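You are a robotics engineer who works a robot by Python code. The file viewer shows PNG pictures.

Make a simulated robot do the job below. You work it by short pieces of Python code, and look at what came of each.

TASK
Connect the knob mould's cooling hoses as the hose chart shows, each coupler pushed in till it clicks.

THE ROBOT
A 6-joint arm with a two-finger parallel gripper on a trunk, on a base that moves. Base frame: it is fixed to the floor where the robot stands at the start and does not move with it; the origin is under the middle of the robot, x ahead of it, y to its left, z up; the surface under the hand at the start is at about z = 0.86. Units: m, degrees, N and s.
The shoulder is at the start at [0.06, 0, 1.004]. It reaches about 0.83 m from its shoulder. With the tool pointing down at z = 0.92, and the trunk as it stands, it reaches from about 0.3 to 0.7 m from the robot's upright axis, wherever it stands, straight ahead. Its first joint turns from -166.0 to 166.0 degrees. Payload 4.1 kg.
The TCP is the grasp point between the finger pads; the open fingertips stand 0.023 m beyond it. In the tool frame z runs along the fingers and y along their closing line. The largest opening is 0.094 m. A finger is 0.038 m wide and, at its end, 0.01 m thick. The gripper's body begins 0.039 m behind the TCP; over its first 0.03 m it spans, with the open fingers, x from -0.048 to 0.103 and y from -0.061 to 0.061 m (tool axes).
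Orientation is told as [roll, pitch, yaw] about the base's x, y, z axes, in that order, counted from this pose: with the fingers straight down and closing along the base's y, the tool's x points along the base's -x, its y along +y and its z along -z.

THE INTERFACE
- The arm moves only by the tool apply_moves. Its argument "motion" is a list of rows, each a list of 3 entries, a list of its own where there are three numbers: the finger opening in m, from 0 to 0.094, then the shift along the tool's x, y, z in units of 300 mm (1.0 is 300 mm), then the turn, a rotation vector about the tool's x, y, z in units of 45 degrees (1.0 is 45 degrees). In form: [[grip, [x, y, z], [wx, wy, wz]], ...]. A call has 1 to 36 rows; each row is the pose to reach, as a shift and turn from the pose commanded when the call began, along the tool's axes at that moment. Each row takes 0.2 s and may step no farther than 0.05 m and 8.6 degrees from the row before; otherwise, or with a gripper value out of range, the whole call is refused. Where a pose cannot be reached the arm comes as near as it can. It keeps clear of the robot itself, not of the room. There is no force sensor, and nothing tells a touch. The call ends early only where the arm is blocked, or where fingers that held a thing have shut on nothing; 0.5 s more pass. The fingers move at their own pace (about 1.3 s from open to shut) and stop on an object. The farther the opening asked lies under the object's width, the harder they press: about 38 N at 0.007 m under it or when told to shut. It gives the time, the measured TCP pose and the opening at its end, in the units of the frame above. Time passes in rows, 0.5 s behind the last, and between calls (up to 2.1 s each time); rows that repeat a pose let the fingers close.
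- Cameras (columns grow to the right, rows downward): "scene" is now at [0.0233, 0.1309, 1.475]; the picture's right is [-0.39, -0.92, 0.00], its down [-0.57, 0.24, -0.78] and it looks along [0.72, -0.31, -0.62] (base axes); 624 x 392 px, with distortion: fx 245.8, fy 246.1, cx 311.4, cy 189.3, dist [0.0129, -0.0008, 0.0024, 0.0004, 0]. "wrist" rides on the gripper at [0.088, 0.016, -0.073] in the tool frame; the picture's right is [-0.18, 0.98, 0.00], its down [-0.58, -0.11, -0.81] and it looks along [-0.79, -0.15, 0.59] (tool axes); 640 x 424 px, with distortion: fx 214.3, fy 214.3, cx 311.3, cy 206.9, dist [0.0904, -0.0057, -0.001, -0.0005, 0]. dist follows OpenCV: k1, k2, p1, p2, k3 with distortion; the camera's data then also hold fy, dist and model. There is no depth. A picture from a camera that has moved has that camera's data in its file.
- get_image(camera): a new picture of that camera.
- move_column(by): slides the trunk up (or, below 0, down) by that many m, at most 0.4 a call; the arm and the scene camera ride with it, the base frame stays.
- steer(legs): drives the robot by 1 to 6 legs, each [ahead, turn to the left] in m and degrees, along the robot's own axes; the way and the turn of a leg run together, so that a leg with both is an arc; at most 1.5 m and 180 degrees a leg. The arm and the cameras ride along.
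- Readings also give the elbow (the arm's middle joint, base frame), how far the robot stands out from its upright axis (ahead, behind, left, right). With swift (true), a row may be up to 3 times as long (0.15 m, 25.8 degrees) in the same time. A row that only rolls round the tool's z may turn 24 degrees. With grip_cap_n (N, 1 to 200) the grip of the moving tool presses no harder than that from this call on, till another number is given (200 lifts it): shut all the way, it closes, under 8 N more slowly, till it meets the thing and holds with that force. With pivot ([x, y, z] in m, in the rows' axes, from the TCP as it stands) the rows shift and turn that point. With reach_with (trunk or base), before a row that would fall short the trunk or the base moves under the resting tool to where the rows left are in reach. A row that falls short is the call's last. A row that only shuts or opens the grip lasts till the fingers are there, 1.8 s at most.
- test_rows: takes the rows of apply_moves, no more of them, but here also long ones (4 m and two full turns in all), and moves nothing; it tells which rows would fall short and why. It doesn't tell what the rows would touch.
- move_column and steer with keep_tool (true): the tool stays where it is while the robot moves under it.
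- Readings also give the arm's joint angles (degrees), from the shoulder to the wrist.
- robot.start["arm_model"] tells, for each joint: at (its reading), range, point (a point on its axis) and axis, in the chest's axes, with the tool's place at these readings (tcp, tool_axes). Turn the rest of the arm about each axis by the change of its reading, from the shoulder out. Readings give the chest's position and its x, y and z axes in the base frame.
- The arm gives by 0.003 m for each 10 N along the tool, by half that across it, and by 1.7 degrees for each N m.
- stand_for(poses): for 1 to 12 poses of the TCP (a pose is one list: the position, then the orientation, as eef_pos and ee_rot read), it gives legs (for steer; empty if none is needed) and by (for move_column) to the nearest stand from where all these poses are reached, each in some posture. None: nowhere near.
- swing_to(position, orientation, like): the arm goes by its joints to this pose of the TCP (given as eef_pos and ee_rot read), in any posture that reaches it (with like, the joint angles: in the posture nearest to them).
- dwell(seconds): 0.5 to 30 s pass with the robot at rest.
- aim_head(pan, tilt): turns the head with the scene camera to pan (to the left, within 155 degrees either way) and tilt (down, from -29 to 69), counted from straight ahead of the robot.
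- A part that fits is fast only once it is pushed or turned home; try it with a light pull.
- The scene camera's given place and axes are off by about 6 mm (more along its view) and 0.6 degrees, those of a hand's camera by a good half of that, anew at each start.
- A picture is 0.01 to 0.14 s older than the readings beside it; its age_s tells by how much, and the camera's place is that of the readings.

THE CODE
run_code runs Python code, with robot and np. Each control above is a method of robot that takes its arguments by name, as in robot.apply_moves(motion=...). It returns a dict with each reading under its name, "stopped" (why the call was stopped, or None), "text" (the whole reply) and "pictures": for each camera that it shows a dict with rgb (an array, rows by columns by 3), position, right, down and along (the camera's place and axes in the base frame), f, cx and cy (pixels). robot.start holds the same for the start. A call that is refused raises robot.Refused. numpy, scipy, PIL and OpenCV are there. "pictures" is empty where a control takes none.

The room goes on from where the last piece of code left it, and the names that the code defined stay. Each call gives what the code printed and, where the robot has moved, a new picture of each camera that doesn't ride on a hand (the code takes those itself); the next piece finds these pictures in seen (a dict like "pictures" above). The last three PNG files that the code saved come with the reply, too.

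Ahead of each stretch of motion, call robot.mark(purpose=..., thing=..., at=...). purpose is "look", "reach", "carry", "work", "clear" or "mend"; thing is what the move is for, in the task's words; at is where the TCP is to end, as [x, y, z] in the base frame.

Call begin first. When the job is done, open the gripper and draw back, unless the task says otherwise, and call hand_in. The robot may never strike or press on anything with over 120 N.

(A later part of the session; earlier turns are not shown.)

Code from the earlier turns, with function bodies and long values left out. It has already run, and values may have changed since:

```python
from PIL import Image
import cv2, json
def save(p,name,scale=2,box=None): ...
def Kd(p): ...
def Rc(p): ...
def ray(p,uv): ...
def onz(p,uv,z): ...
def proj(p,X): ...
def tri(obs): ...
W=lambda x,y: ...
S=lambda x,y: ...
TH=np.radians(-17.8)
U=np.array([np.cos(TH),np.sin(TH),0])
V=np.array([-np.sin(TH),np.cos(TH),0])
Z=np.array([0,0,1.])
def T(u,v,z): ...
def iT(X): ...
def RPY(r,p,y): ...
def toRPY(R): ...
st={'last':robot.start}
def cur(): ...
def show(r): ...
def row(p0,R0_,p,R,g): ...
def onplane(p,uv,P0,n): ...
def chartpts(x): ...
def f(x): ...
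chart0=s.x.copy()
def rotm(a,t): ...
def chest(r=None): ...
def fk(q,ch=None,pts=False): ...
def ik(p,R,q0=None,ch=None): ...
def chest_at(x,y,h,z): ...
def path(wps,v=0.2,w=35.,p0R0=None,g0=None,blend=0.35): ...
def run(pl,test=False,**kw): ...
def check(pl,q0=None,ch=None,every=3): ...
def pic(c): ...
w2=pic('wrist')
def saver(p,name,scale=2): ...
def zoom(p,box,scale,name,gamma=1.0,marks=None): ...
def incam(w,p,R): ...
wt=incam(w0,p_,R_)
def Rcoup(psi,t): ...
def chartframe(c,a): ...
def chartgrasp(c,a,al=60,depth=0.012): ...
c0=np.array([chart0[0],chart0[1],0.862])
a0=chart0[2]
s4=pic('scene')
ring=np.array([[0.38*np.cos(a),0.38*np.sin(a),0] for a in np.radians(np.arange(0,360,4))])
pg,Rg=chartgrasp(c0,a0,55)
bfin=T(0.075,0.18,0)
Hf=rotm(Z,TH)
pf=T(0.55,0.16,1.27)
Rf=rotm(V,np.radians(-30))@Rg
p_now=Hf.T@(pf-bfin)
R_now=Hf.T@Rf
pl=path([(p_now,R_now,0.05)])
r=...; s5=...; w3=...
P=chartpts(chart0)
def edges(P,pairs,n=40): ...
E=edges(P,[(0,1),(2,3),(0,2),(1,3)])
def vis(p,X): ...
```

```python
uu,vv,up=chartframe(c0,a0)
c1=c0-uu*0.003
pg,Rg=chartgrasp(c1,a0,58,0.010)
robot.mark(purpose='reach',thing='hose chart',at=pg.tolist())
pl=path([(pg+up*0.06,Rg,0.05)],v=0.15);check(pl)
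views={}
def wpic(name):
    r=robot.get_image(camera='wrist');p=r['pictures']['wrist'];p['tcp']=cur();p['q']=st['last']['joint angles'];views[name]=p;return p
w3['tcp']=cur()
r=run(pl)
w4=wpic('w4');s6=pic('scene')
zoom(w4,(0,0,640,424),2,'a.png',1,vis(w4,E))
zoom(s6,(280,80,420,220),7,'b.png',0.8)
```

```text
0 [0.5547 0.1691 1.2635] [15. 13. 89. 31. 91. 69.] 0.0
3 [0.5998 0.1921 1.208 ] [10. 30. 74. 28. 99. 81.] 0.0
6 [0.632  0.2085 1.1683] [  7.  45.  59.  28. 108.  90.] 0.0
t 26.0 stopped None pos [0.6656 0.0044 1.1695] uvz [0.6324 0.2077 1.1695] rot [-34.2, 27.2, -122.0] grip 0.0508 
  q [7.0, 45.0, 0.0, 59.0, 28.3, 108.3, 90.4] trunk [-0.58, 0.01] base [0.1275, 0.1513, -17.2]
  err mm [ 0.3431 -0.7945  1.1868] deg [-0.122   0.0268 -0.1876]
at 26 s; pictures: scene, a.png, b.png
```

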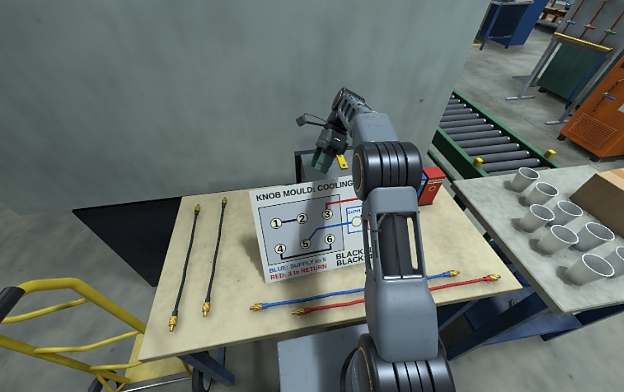

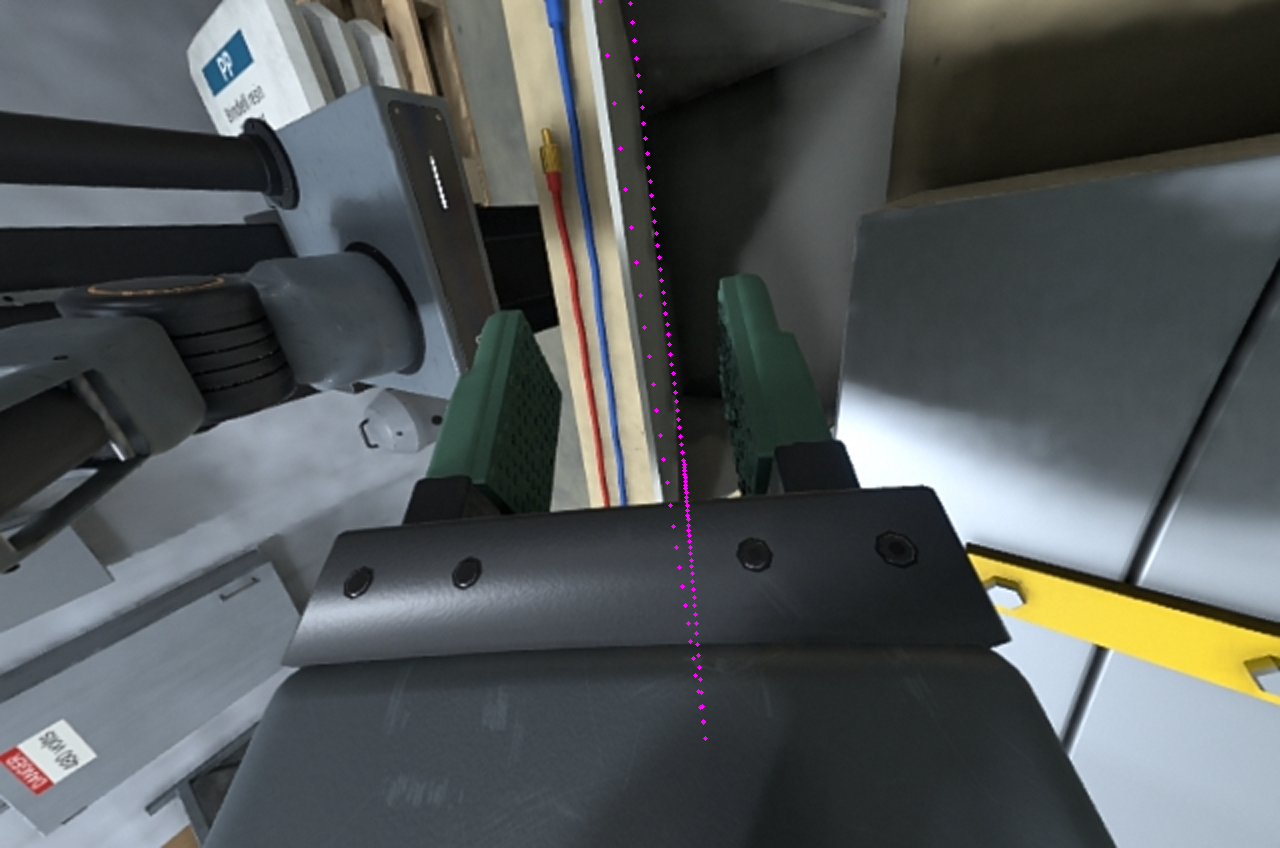

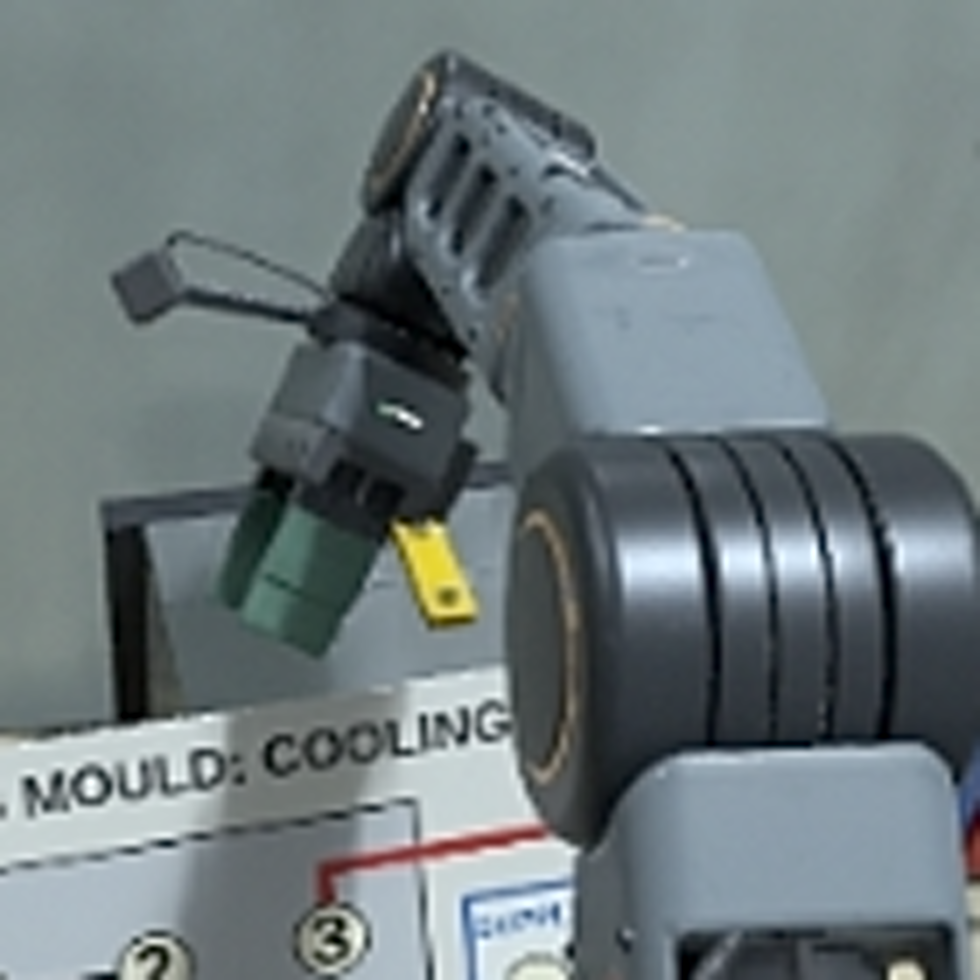

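```python
def edge_scan(p,rows,x0,x1,sign):
    g=cv2.GaussianBlur(p['rgb'].astype(np.float32),(0,0),0.7)[:,:,2]
    out=[]
    for y in rows:
        a,b=int(x0(y)),int(x1(y));d=sign*np.gradient(g[y,a:b]);k=int(np.argmax(d[1:-1]))+1
        out.append((a+k+0.5*(d[k-1]-d[k+1])/(d[k-1]-2*d[k]+d[k+1]),y))
    return np.array(out)
def plane_of(p,pts):
    D=np.array([ray(p,q)[1] for q in pts]);n=np.linalg.svd(D)[2][-1];return n,n@p['position'],np.abs(D@n).max()*214
xc=lambda y:293+ y*38/250
e4=edge_scan(w4,range(5,240,10),lambda y:xc(y)-3,lambda y:xc(y)+9,-1)
e4f=edge_scan(w4,range(5,240,10),lambda y:xc(y)-8,lambda y:xc(y)+3,1)
e3=edge_scan(w3,range(5,130,10),lambda y:372,lambda y:382,-1)
n4,d4,r4=plane_of(w4,e4);n3,d3,r3=plane_of(w3,e3);n4f,d4f,r4f=plane_of(w4,e4f);print(r4,r3,r4f)
nn=np.cross(vv,up)
for s_ in (0,0.1):
    X=np.linalg.solve(np.array([n4,n3,vv]),[d4,d3,vv@c1+s_]);Xf=np.linalg.solve(np.array([n4f,up,vv]),[d4f,up@X,vv@X])
    print('back',(X-c1)@nn,(X-c1)@up,'front',(Xf-c1)@nn)
print('foot back edge',[iT(onz(w4,W(*a),0.863)) for a in [(906,5),(888,200)]], 'strut',iT(onz(w4,W(884,16),0.863)))
print('mould top corner',iT(tri([(w4,W(861,213)),(w3,W(835,158))])[0]),iT(tri([(w4,W(861,213)),(w3,W(835,158)),(w2,W(490,362))])[0]))
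```

```text
0.11545493891423912 0.08291450543009707 3.848970661377547
back 0.00033989100880560543 0.30390576392020646 front -0.004387714305531502
back 0.0009472404613056221 0.3043430060563722 front -0.0017906051066752234
foot back edge [array([0.6399, 0.3391, 0.863 ]), array([0.6468, 0.2379, 0.863 ])] strut [0.6293 0.3379 0.863 ]
mould top corner [0.6647 0.2389 1.0594] [0.6648 0.239  1.0593]
at 26 s; pictures: none, as the robot has not moved
```

```python
c1=c1-nn*0.0012
pg,Rg=chartgrasp(c1,a0,58,0.010)
robot.mark(purpose='reach',thing='hose chart',at=pg.tolist())
pl=path([(pg,Rg,0.025)],v=0.1)+[(pg,Rg,0.0)]
r=run(pl)
w5=wpic('w5')
if not r['stopped']:
    robot.mark(purpose='carry',thing='hose chart',at=(pg+Z*0.01).tolist())
    r=run(path([(pg+Z*0.010-U*0.002,Rg,0.0)],v=0.03))
w6=wpic('w6')
Image.fromarray(np.vstack([zoom(w5,(100,0,540,280),3,None),zoom(w6,(100,0,540,280),3,None)])).save('a.png')
s7=pic('scene');Image.fromarray(np.hstack([zoom(s6,(230,130,380,300),5,None),zoom(s7,(230,130,380,300),5,None)])).save('b.png')
```

```text
t 28.5 stopped None pos [0.6343 0.0111 1.1184] uvz [0.6005 0.2045 1.1184] rot [-34.2, 27.3, -122.1] grip 0.0029 
  q [7.5, 40.9, 0.0, 74.9, 26.9, 97.9, 84.3] trunk [-0.58, 0.01] base [0.1275, 0.1513, -17.2]
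  err mm [-0.5195 -2.1877  1.4483] deg [-0.0371 -0.0261 -0.2877]
t 29.8 stopped None pos [0.6334 0.0128 1.1275] uvz [0.5992 0.2058 1.1275] rot [-34.3, 27.4, -122.2] grip 0.0052 
  q [7.5, 39.8, 0.0, 75.0, 27.0, 99.0, 84.8] trunk [-0.58, 0.01] base [0.1275, 0.1513, -17.2]
  err mm [ 0.1039 -0.8442  0.5483] deg [ 0.0948 -0.0037 -0.3417]
at 30 s; pictures: scene, a.png, b.png
```

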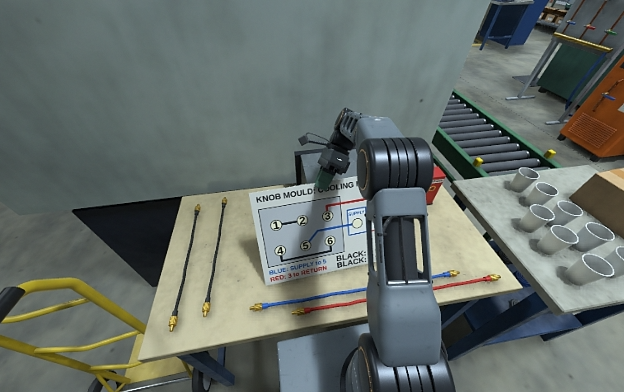

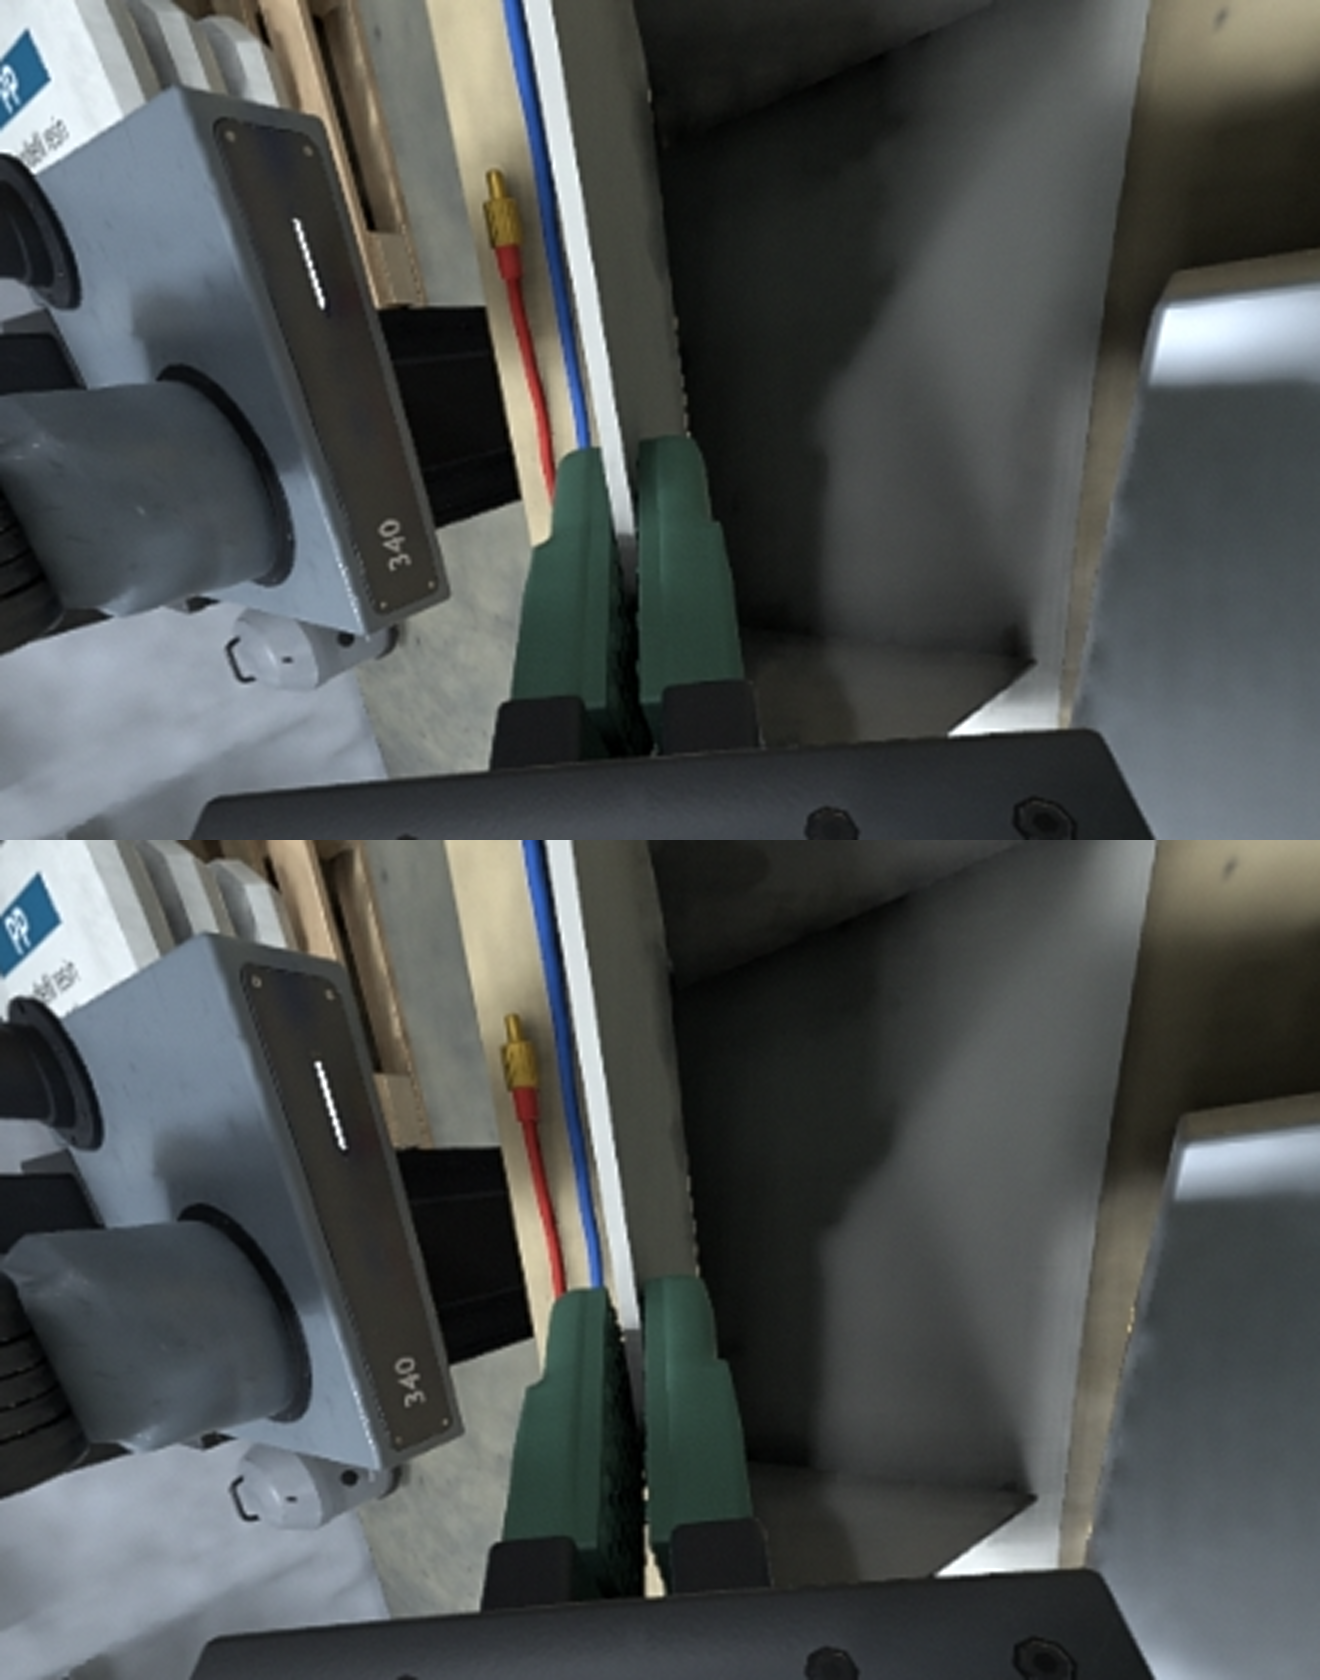

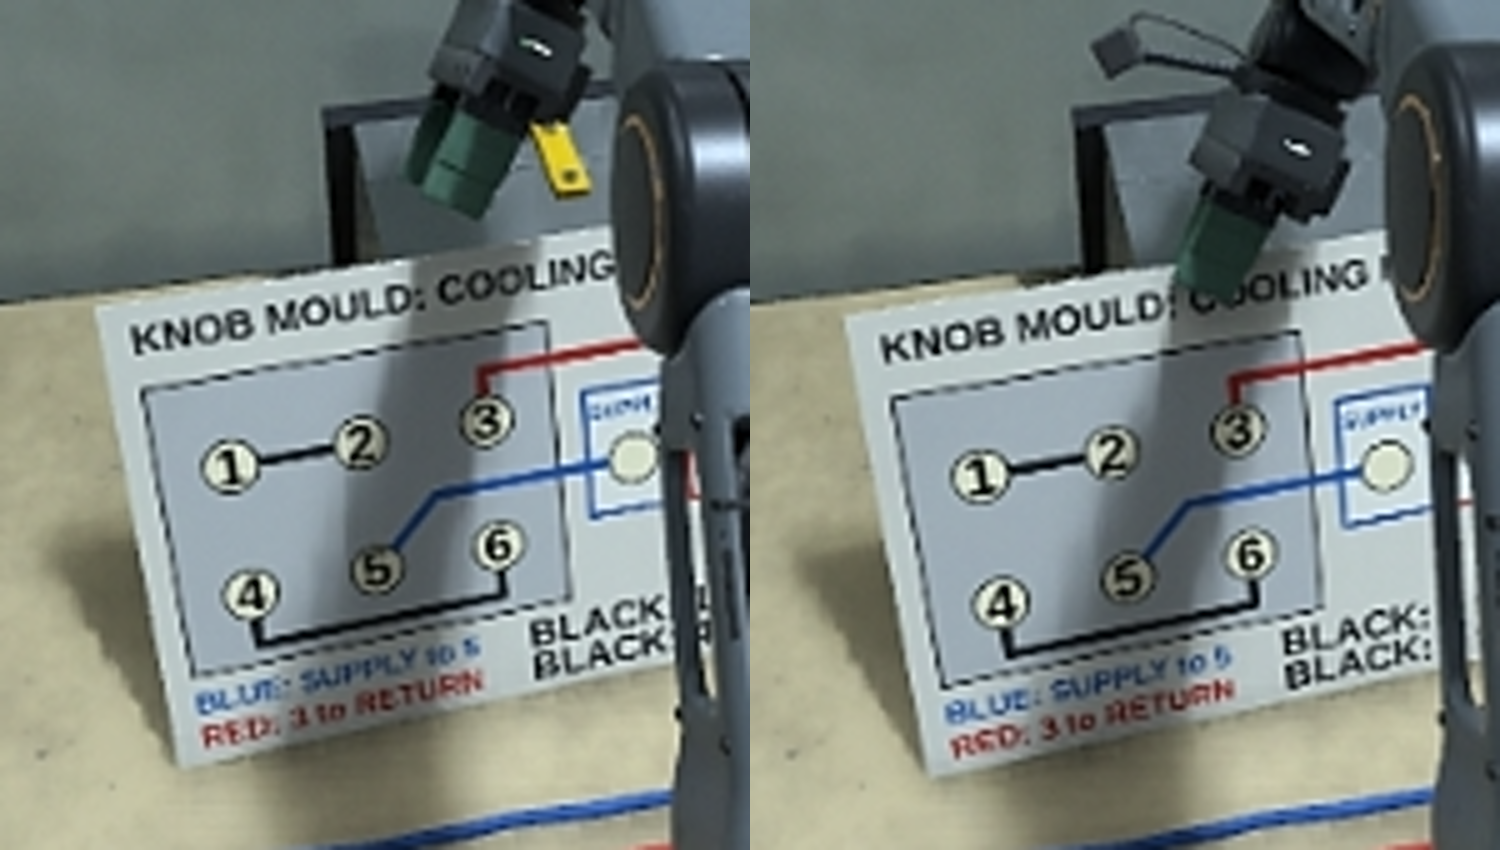

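```python
C=lambda x,y,box,s:((x+.5)/s-.5+box[0],(y+.5)/s-.5+box[1])
b=(100,0)
for w,pts in [(w5,[(1147,5),(1058,720),(1035,661),(652,100),(690,430),(494,170)]),(w6,[(1156,5),(1058,720),(1035,657),(672,120),(697,430),(513,175)])]:
    print([iT(onz(w,C(*a,b,3),0.863)) for a in pts])
print([iT(onz(w4,W(*a),0.863)) for a in [(906,5),(888,200),(645,120),(546,129)]])
w6b=wpic('w6b')
Image.fromarray(np.hstack([zoom(w5,(250,100,370,260),7,None,0.7),zoom(w6b,(250,100,370,260),7,None,0.7)])).save('a.png')
g1=cv2.cvtColor(s6['rgb'],cv2.COLOR_RGB2GRAY);g2=cv2.cvtColor(s7['rgb'],cv2.COLOR_RGB2GRAY)
pts=np.float32([[276,223],[280,248],[329,239],[272,275],[260,198],[345,260],[256,306],[299,311],[206,307],[296,152]])
p2,_,_=cv2.calcOpticalFlowPyrLK(g1,g2,pts,None,winSize=(15,15));print(p2-pts)
```

```text
[array([0.6417, 0.3181, 0.863 ]), array([0.6563, 0.0462, 0.863 ]), array([0.6439, 0.0766, 0.863 ]), array([0.449 , 0.3464, 0.863 ]), array([0.4578, 0.1934, 0.863 ]), array([0.3351, 0.3418, 0.863 ])]
[array([0.6399, 0.3209, 0.863 ]), array([0.6521, 0.0424, 0.863 ]), array([0.6392, 0.0757, 0.863 ]), array([0.4499, 0.341 , 0.863 ]), array([0.4529, 0.1936, 0.863 ]), array([0.3361, 0.3417, 0.863 ])]
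[array([0.6399, 0.3391, 0.863 ]), array([0.6468, 0.2379, 0.863 ]), array([0.4538, 0.3257, 0.863 ]), array([0.3358, 0.3412, 0.863 ])]
[[ 0.0397  1.8455]
 [-0.0054  1.8653]
 [ 0.4359  1.92  ]
 [-0.0508  2.0886]
 [-0.1493  1.7205]
 [ 0.4224  1.7903]
 [ 0.0172 -0.0036]
 [-0.6991  0.1114]
 [-0.0032 -0.0061]
 [ 0.0107  0.0134]]
at 30 s; pictures: a.png
```

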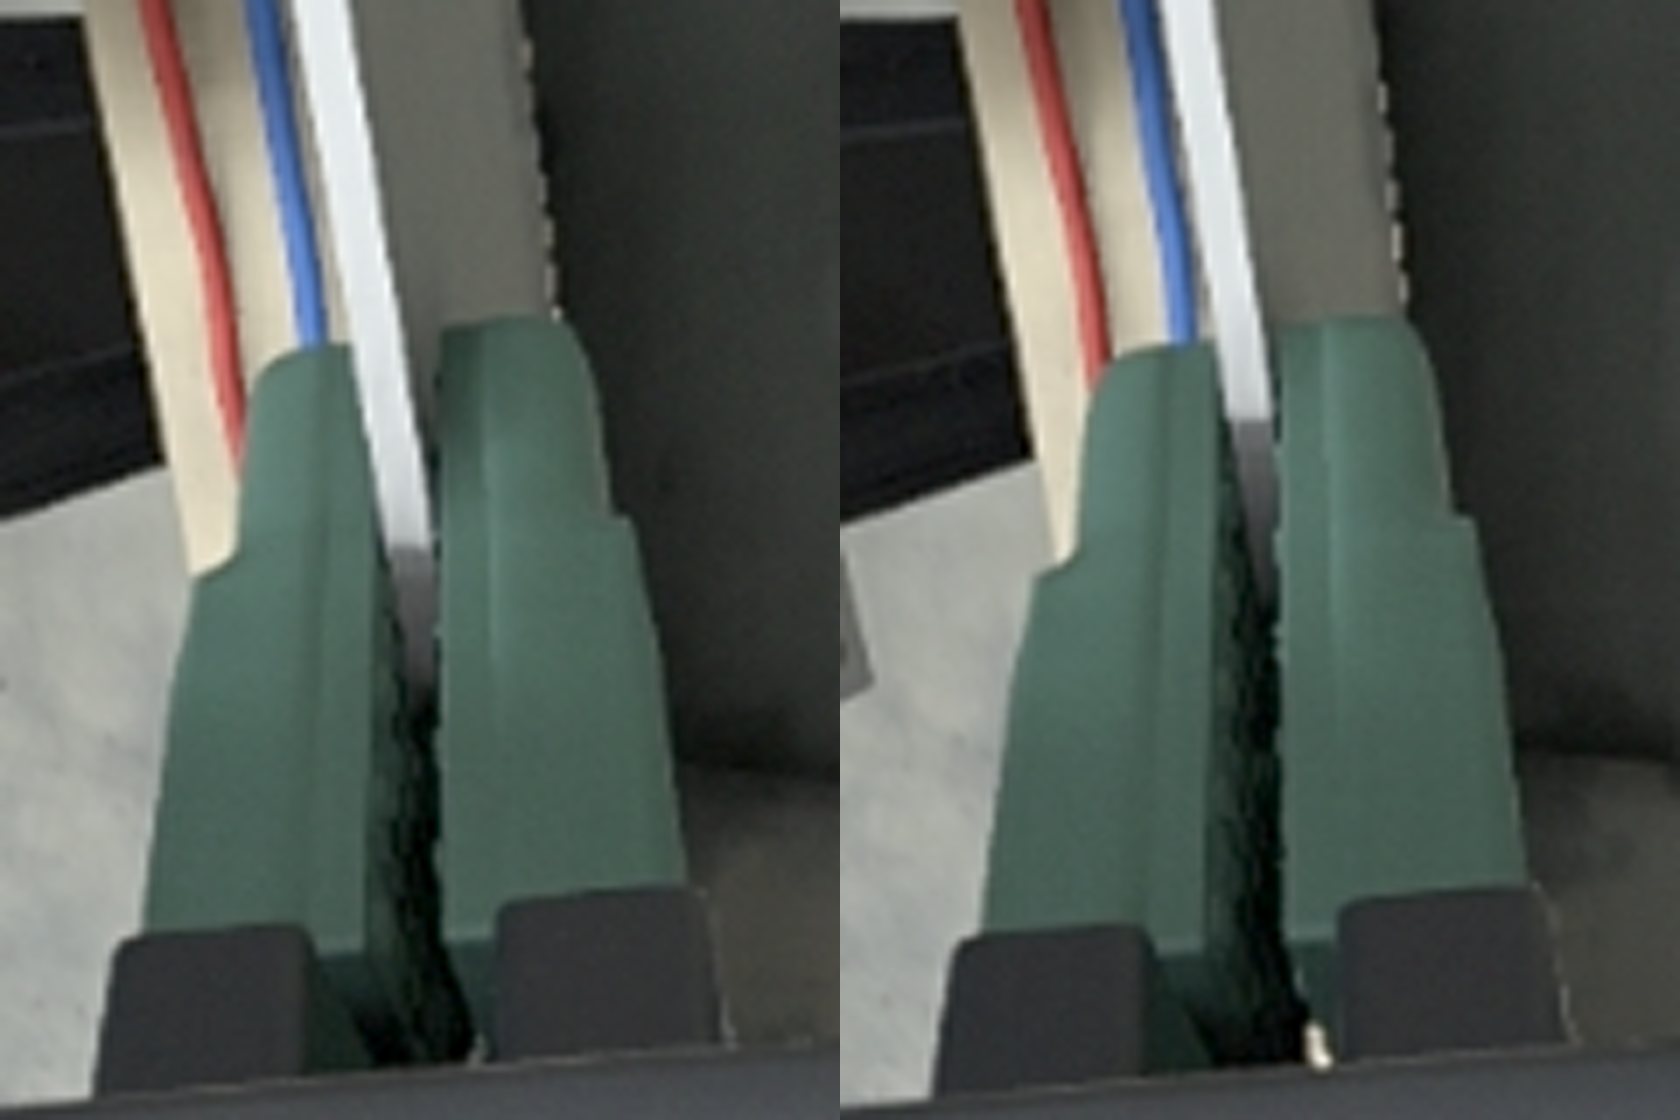

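```python
r=robot.get_image(camera='wrist');print(r['text'])
print(st['last']['text'])
for a,b_ in [(W(316,492),W(993,430)),(W(415,480),W(840,442)),(C(115,940,(250,100),7),C(700,890,(250,100),7))]:
    print([ (onplane(wt,a,np.array([x,0,0]),np.array([1.,0,0])),onplane(wt,b_,np.array([x,0,0]),np.array([1.,0,0]))) for x in (0.018,)])
```

```text
taken
time: 29.8
eef_pos: [0.6334, 0.0128, 1.1275]
ee_rot: [-34.3, 27.4, -122.2]
grip_width: 0.0052
joint angles: [7.5, 39.8, 0.0, 75.0, 27.0, 99.0, 84.8]
elbow: [0.3882, 0.0352, 1.367]
joints allow a turn about the tool's z of: [80.0, -250.0]
trunk travel left (down, up): [-0.58, 0.01]
robot x, y, heading: [0.1275, 0.1513, -17.2]
stands out: [0.663, 0.257, 0.275, 0.268]
chest position: [0.1256, 0.1502, 1.1495]
chest axes: [[0.9552, -0.2961, -0.0001], [0.2961, 0.9552, 0.0], [0.0001, 0.0, 1.0]]
head pan, tilt: [-10.1, 45.1]
[(array([ 0.018 , -0.0598, -0.0331]), array([ 0.018 ,  0.0613, -0.0331]))]
[(array([ 0.018 , -0.0393, -0.0326]), array([ 0.018 ,  0.0398, -0.033 ]))]
[(array([ 0.018 , -0.0153, -0.0326]), array([ 0.018 ,  0.0165, -0.0329]))]
at 30 s; pictures: none, as the robot has not moved
```

```python
r=show(robot.dwell(seconds=1.0))
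w7=wpic('w7');print(w5['age_s'],w6['age_s'],w6b['age_s'],w7['age_s'])
Image.fromarray(np.hstack([zoom(w6b,(250,100,370,260),7,None,0.7),zoom(w7,(250,100,370,260),7,None,0.7)])).save('a.png')
```

```text
t 30.9 stopped None pos [0.6329 0.0132 1.1272] uvz [0.5986 0.206  1.1272] rot [-34.2, 27.3, -122.1] grip 0.0025 
  q [7.5, 39.7, 0.0, 75.2, 27.0, 98.7, 84.7] trunk [-0.58, 0.01] base [0.1275, 0.1513, -17.2]
0.041 0.046 0.047 0.017
at 31 s; pictures: scene, a.png
```

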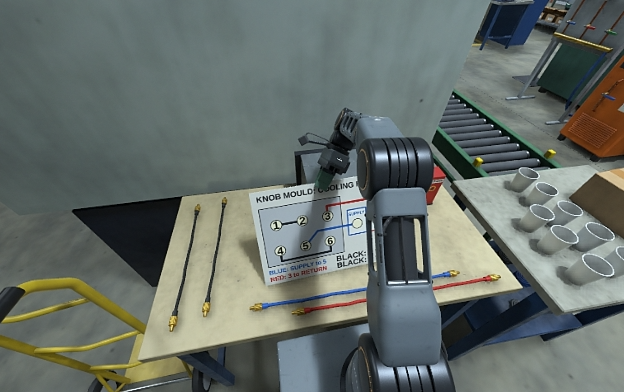

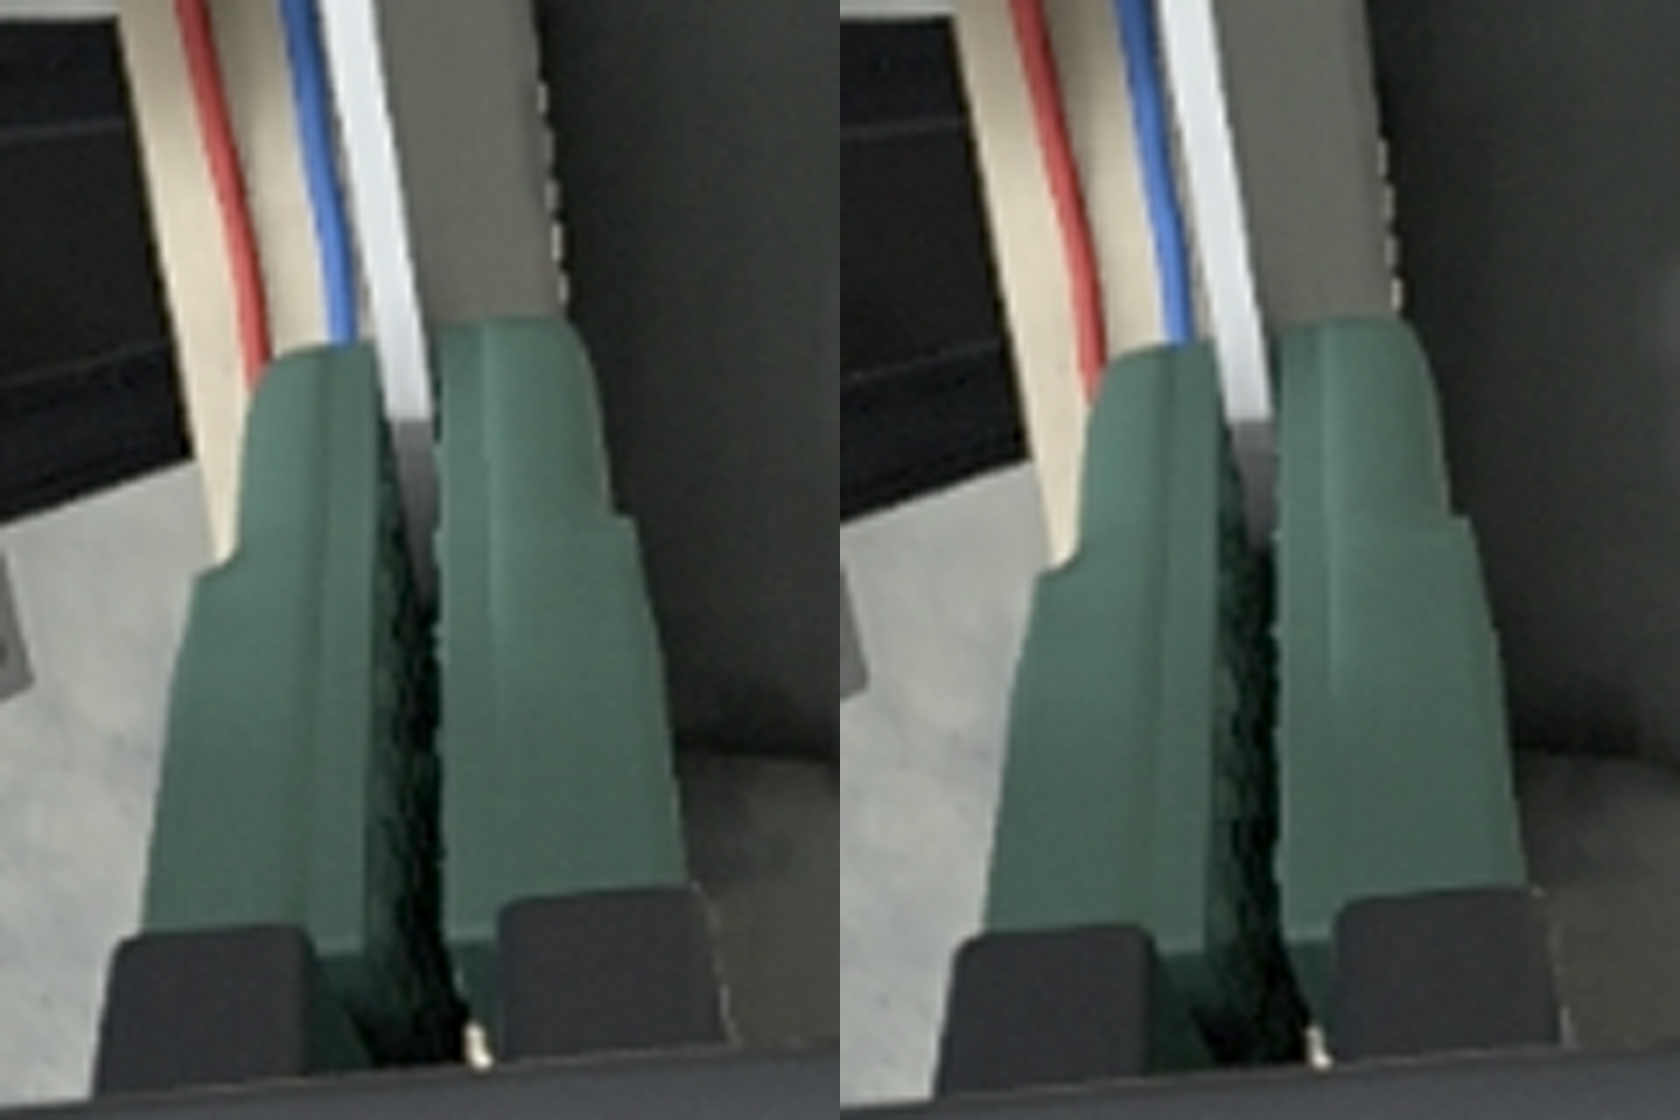

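```python
pc=st['cmd'][0];pg2=pc-up*0.0135
robot.mark(purpose='mend',thing='hose chart',at=pg2.tolist())
pl=[(pc,Rg,0.016)]+path([(pg2,Rg,0.016)],v=0.05,g0=0.016)+[(pg2,Rg,0.0)]*6
r=run(pl)
w8=wpic('w8')
r=run([(pg2,Rg,0.0)])
w9=wpic('w9')
Image.fromarray(np.hstack([zoom(w8,(250,100,370,260),7,None,0.7),zoom(w9,(250,100,370,260),7,None,0.7)])).save('a.png')
```

```text
t 34.2 stopped None pos [0.6258 0.0154 1.1161] uvz [0.5911 0.206  1.1161] rot [-34.2, 27.3, -122.1] grip 0.0026 
  q [7.6, 39.3, 0.0, 78.1, 26.7, 96.6, 83.5] trunk [-0.58, 0.01] base [0.1275, 0.1513, -17.2]
  err mm [-1.1884 -0.3014  0.8397] deg [-0.0371 -0.0261 -0.2877]
t 34.5 stopped None pos [0.6258 0.0154 1.1161] uvz [0.5911 0.206  1.1161] rot [-34.2, 27.3, -122.1] grip 0.0026 
  q [7.6, 39.3, 0.0, 78.1, 26.7, 96.6, 83.5] trunk [-0.58, 0.01] base [0.1275, 0.1513, -17.2]
  err mm [-1.1884 -0.3014  0.8397] deg [-0.0371 -0.0261 -0.2877]
at 35 s; pictures: scene, a.png
```

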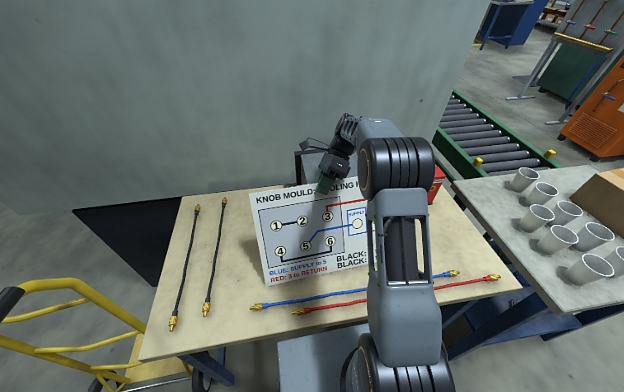

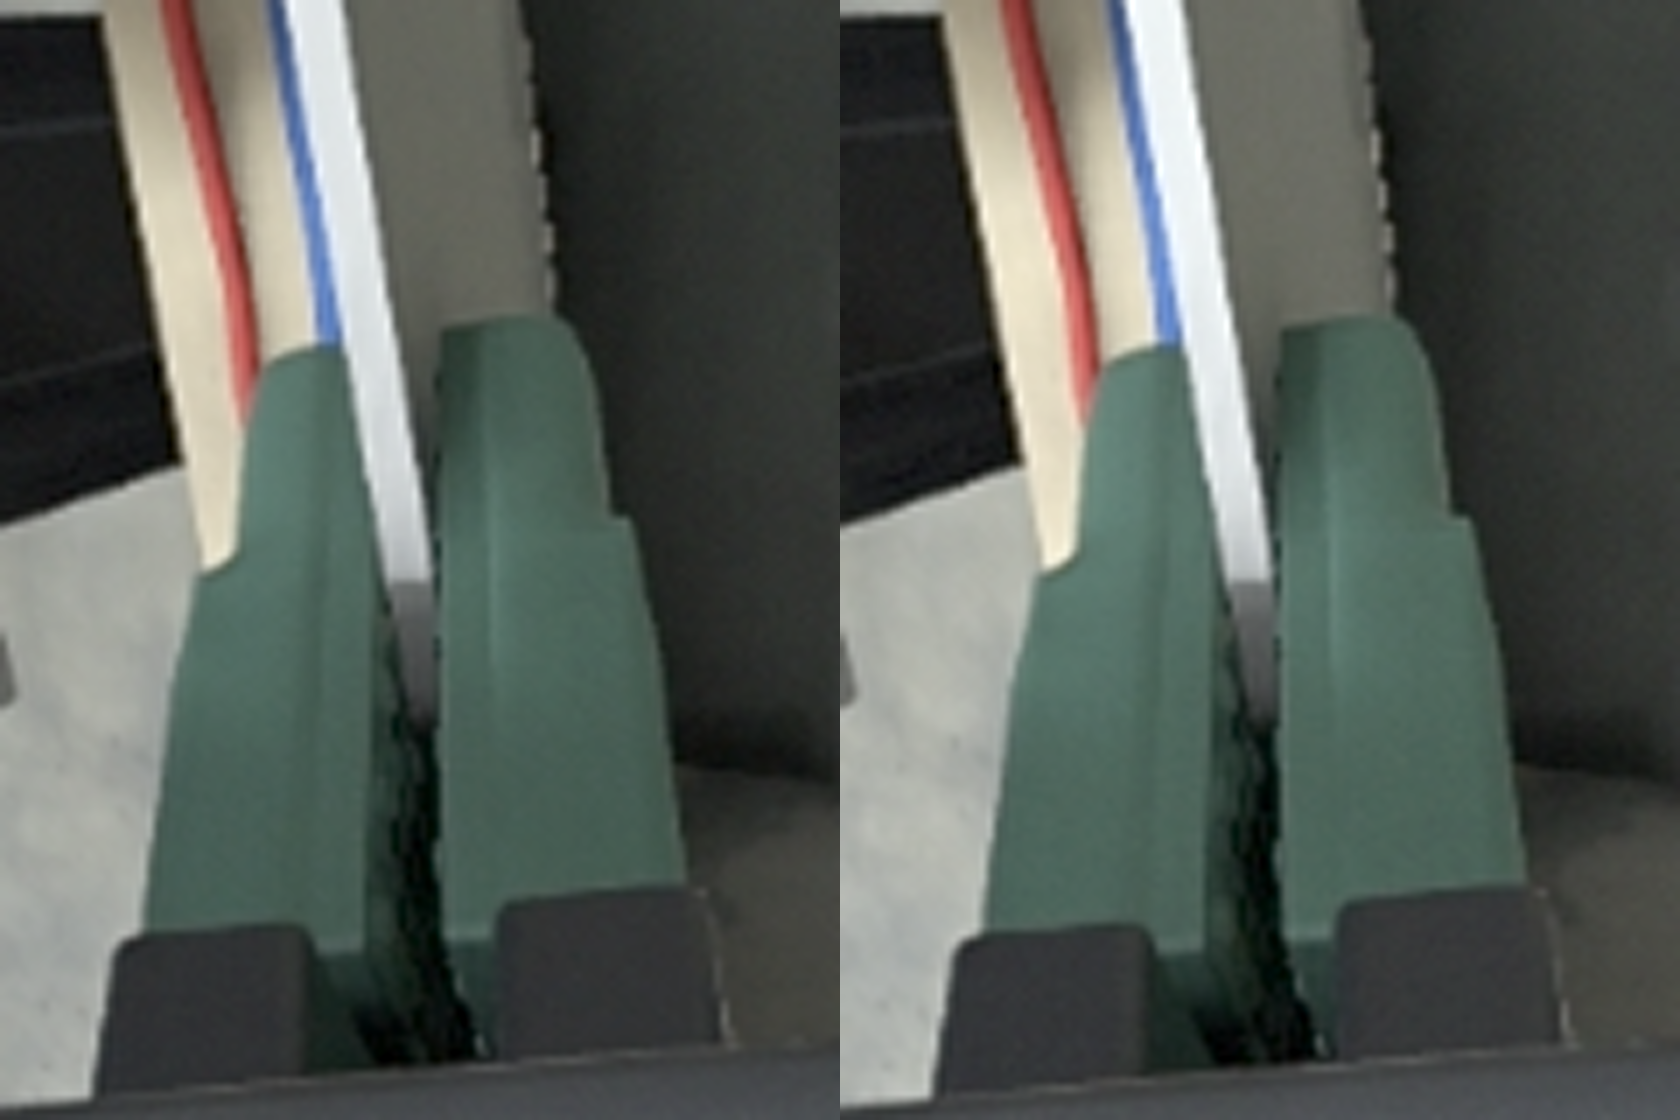

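```python
robot.mark(purpose='carry',thing='hose chart',at=(pg2+Z*0.015).tolist())
r=run(path([(pg2+Z*0.015-U*0.002,Rg,0.0)],v=0.04))
w10=wpic('w10')
Image.fromarray(np.vstack([zoom(w9,(100,0,540,280),3,None),zoom(w10,(100,0,540,280),3,None)])).save('a.png')
s8=pic('scene');Image.fromarray(np.hstack([zoom(s7,(230,130,380,300),5,None),zoom(s8,(230,130,380,300),5,None)])).save('b.png')
```

```text
t 35.6 stopped None pos [0.6239 0.0146 1.13  ] uvz [0.5896 0.2046 1.13  ] rot [-34.1, 27.4, -122.0] grip 0.0026 
  q [7.7, 38.0, 0.0, 77.6, 26.8, 98.2, 84.1] trunk [-0.58, 0.01] base [0.1275, 0.1513, -17.2]
  err mm [-0.7529 -1.6439 -0.2603] deg [ 0.0009 -0.1543 -0.2336]
at 36 s; pictures: scene, a.png, b.png
```

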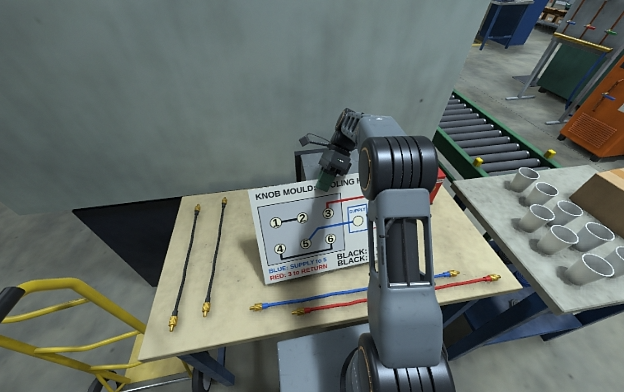

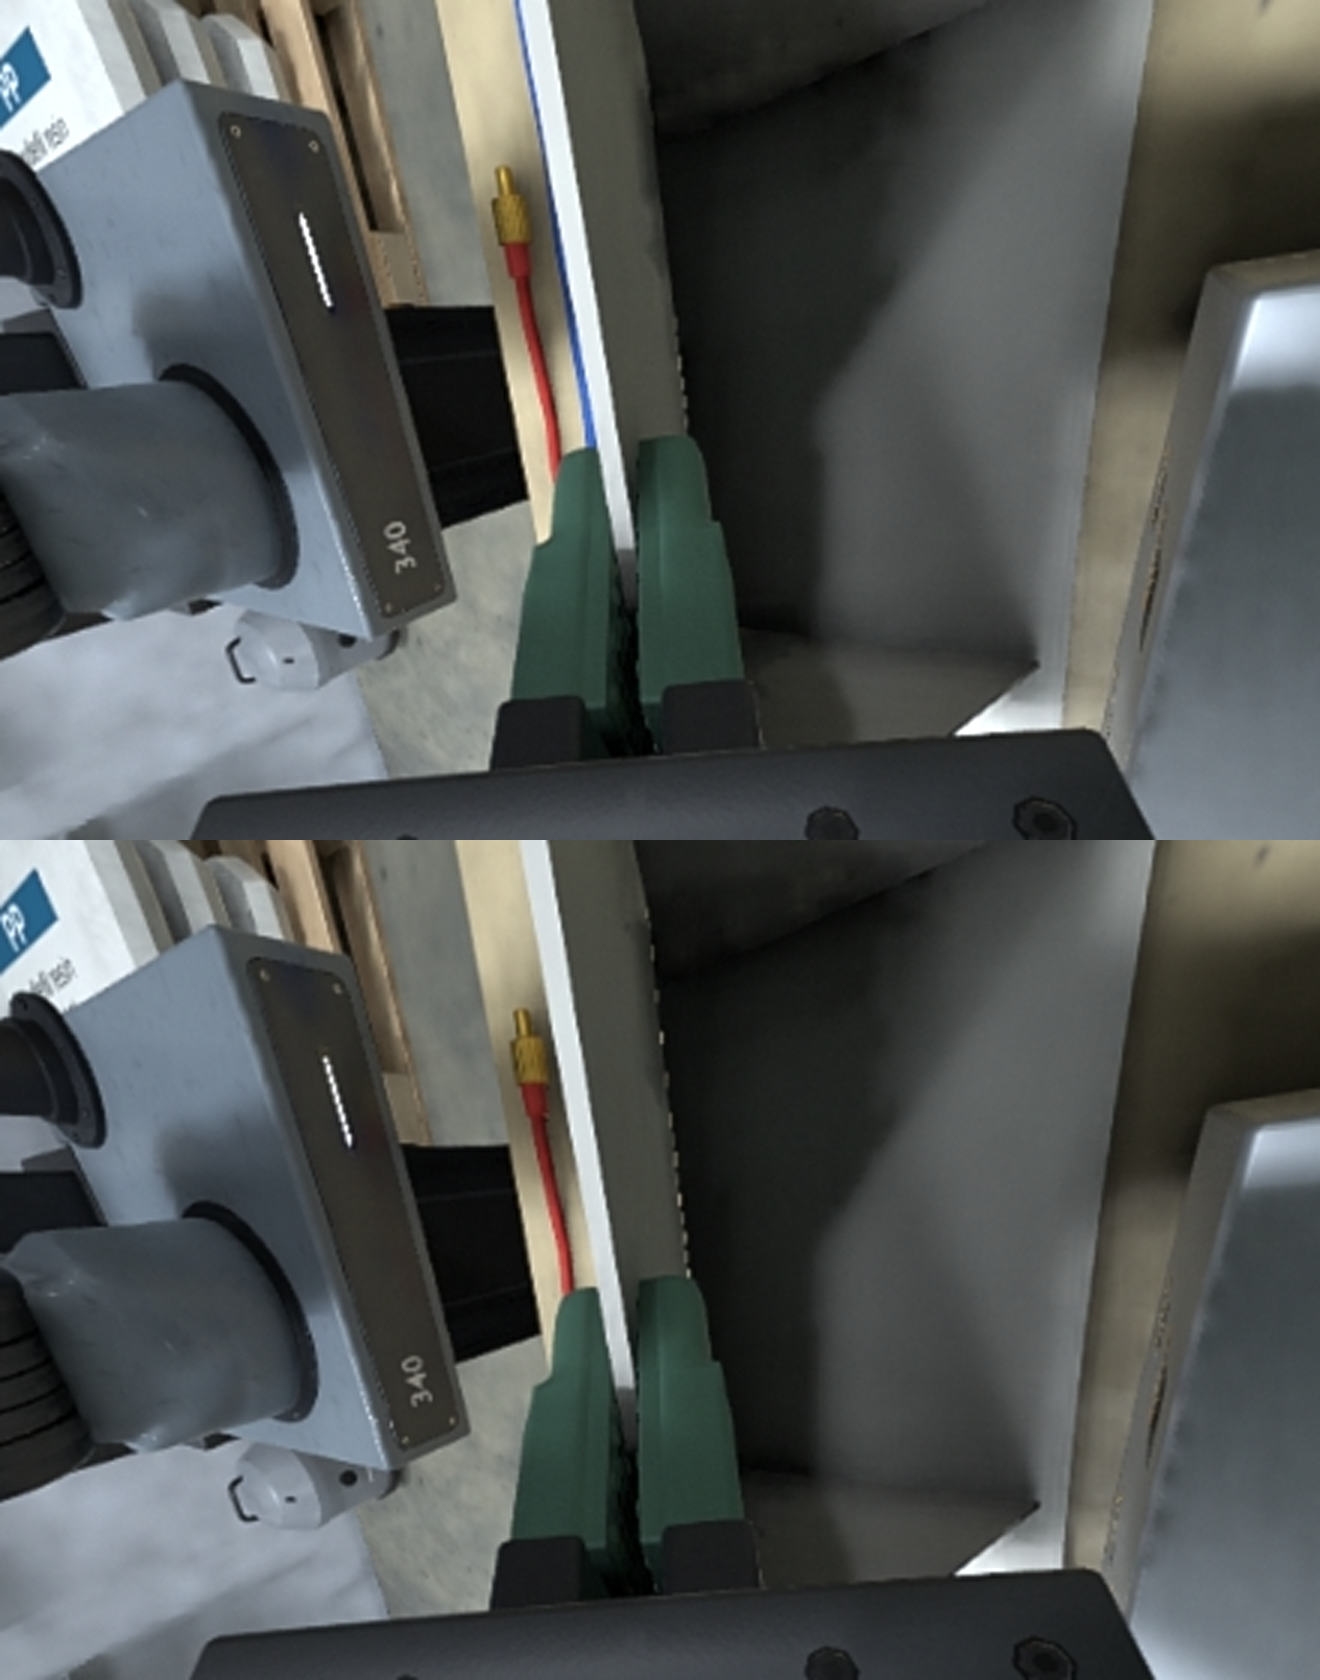

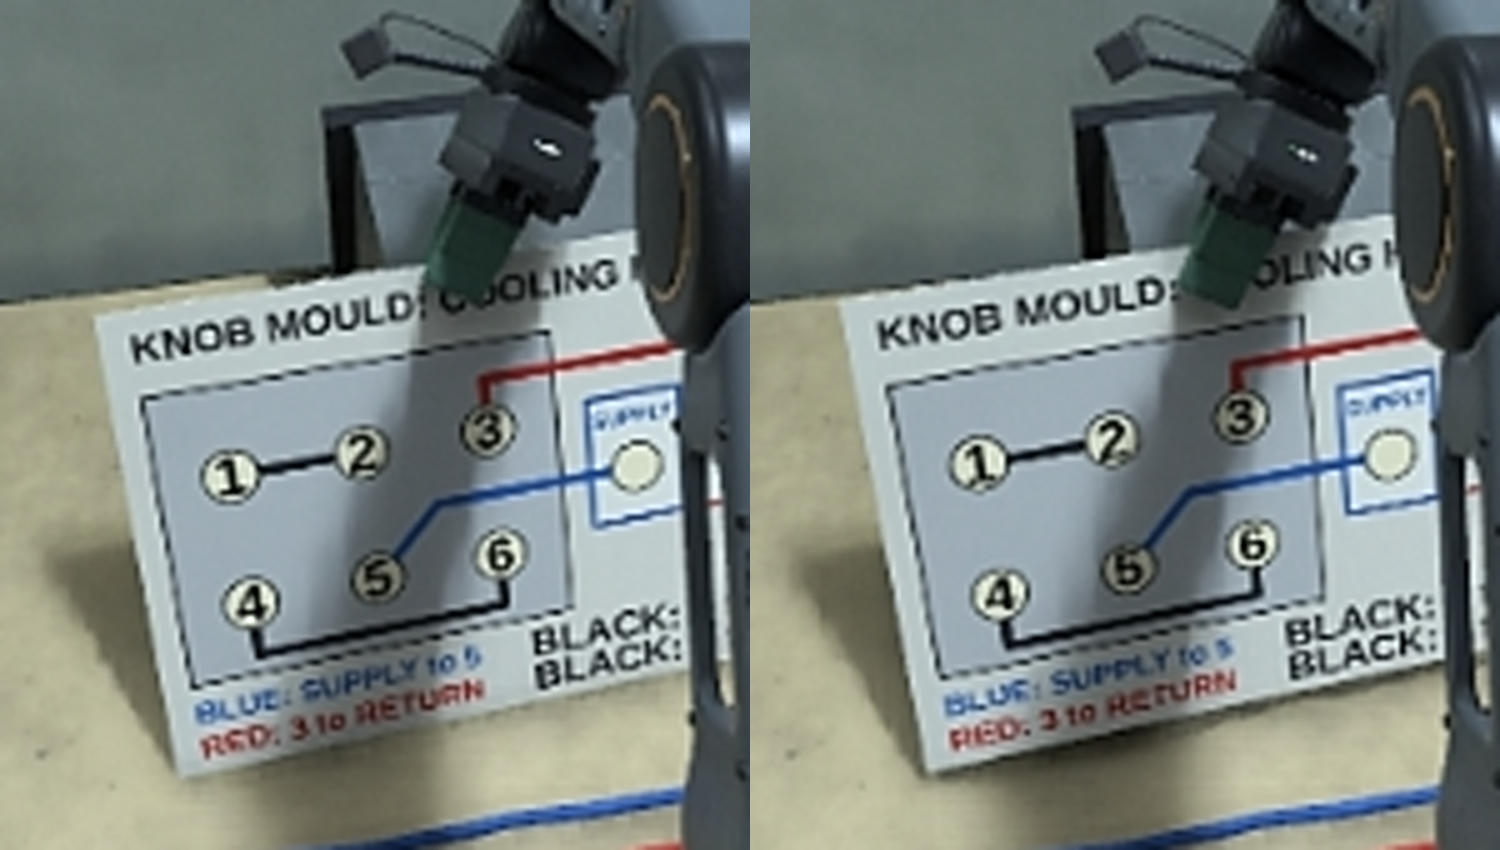

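```python
cH=c1+(pg2-pg)*np.array([1,1,0])   # chart front-bottom centre as gripped
B0=cH+uu*0.19
def chart_tool(B,ang,dz):
    Q=rotm(Z,TH+np.radians(ang)-a0);Bp=np.array([B[0],B[1],B0[2]])
    return Bp+Q@(pg2-B0)+Z*dz,Q@Rg
print(iT(B0),np.degrees(a0-TH))
wp=[(T(0.628,0.212,0),2,0.035),(T(0.632,0.26,0),-20,0.04),(T(0.66,0.30,0),-45,0.04),(T(0.675,0.305,0),-70,0.04),(T(0.685,0.302,0),-90,0.03),(T(0.685,0.302,0),-90,0.008)]
pl=path([(*chart_tool(*a),0.0) for a in wp],v=0.08,w=28)
print(len(pl));check(pl);run(pl,test=True)
print('wall',iT(onz(w2,W(568,2),0.78)),iT(onz(w3,W(1086,2),0.78)))
```

```text
[0.6354 0.2088 0.8626] 3.3167118458829328
22
0 [0.5894 0.207  1.1338] [ 7. 38. 78. 27. 99. 85.] 0.0
3 [0.5874 0.2349 1.1522] [ 6. 33. 82. 33. 94. 93.] 0.0
6 [0.5966 0.2787 1.1549] [  3.  29.  89.  41.  82. 106.] 0.0
9 [0.6194 0.3154 1.1553] [ -1.  27.  92.  47.  69. 118.] 0.0
12 [0.6413 0.3363 1.1553] [ -4.  25.  94.  50.  56. 130.] 0.0
15 [0.6613 0.3444 1.1539] [ -7.  24.  96.  51.  42. 143.] 0.0
18 [0.6814 0.3452 1.1467] [-10.  24.  98.  47.  29. 160.] 0.0
21 [0.685  0.3451 1.1233] [-10.  26.  99.  50.  24. 159.] 0.0
every row is in reach
wall [0.9588 0.3565 0.78  ] [0.9551 0.3623 0.78  ]
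at 36 s; pictures: scene
```

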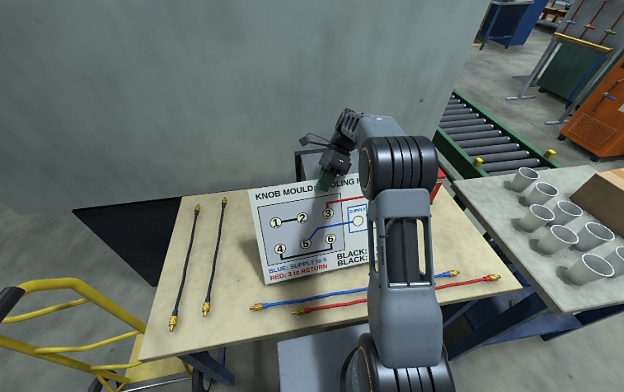

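```python
wp[-1]=(T(0.685,0.302,0),-90,0.0)
pl=path([(*chart_tool(*a),0.0) for a in wp],v=0.07,w=26)
park=pl[-1]
robot.mark(purpose='carry',thing='hose chart',at=pl[-1][0].tolist())
r=run(pl)
w11=wpic('w11');save(w11,'w.png');s9=pic('scene');save(s9,'s.png',3)
```

```text
t 40.8 stopped None pos [0.7563 0.1179 1.115 ] uvz [0.6841 0.3435 1.115 ] rot [-34.3, 27.2, 144.8] grip 0.0026 
  q [-10.0, 26.2, 0.0, 99.5, 52.4, 23.8, 156.2] trunk [-0.58, 0.01] base [0.1275, 0.1513, -17.2]
  err mm [-0.946  -1.6966 -0.2603] deg [ 0.1063  0.069  -0.0251]
at 41 s; pictures: scene, w.png, s.png
```

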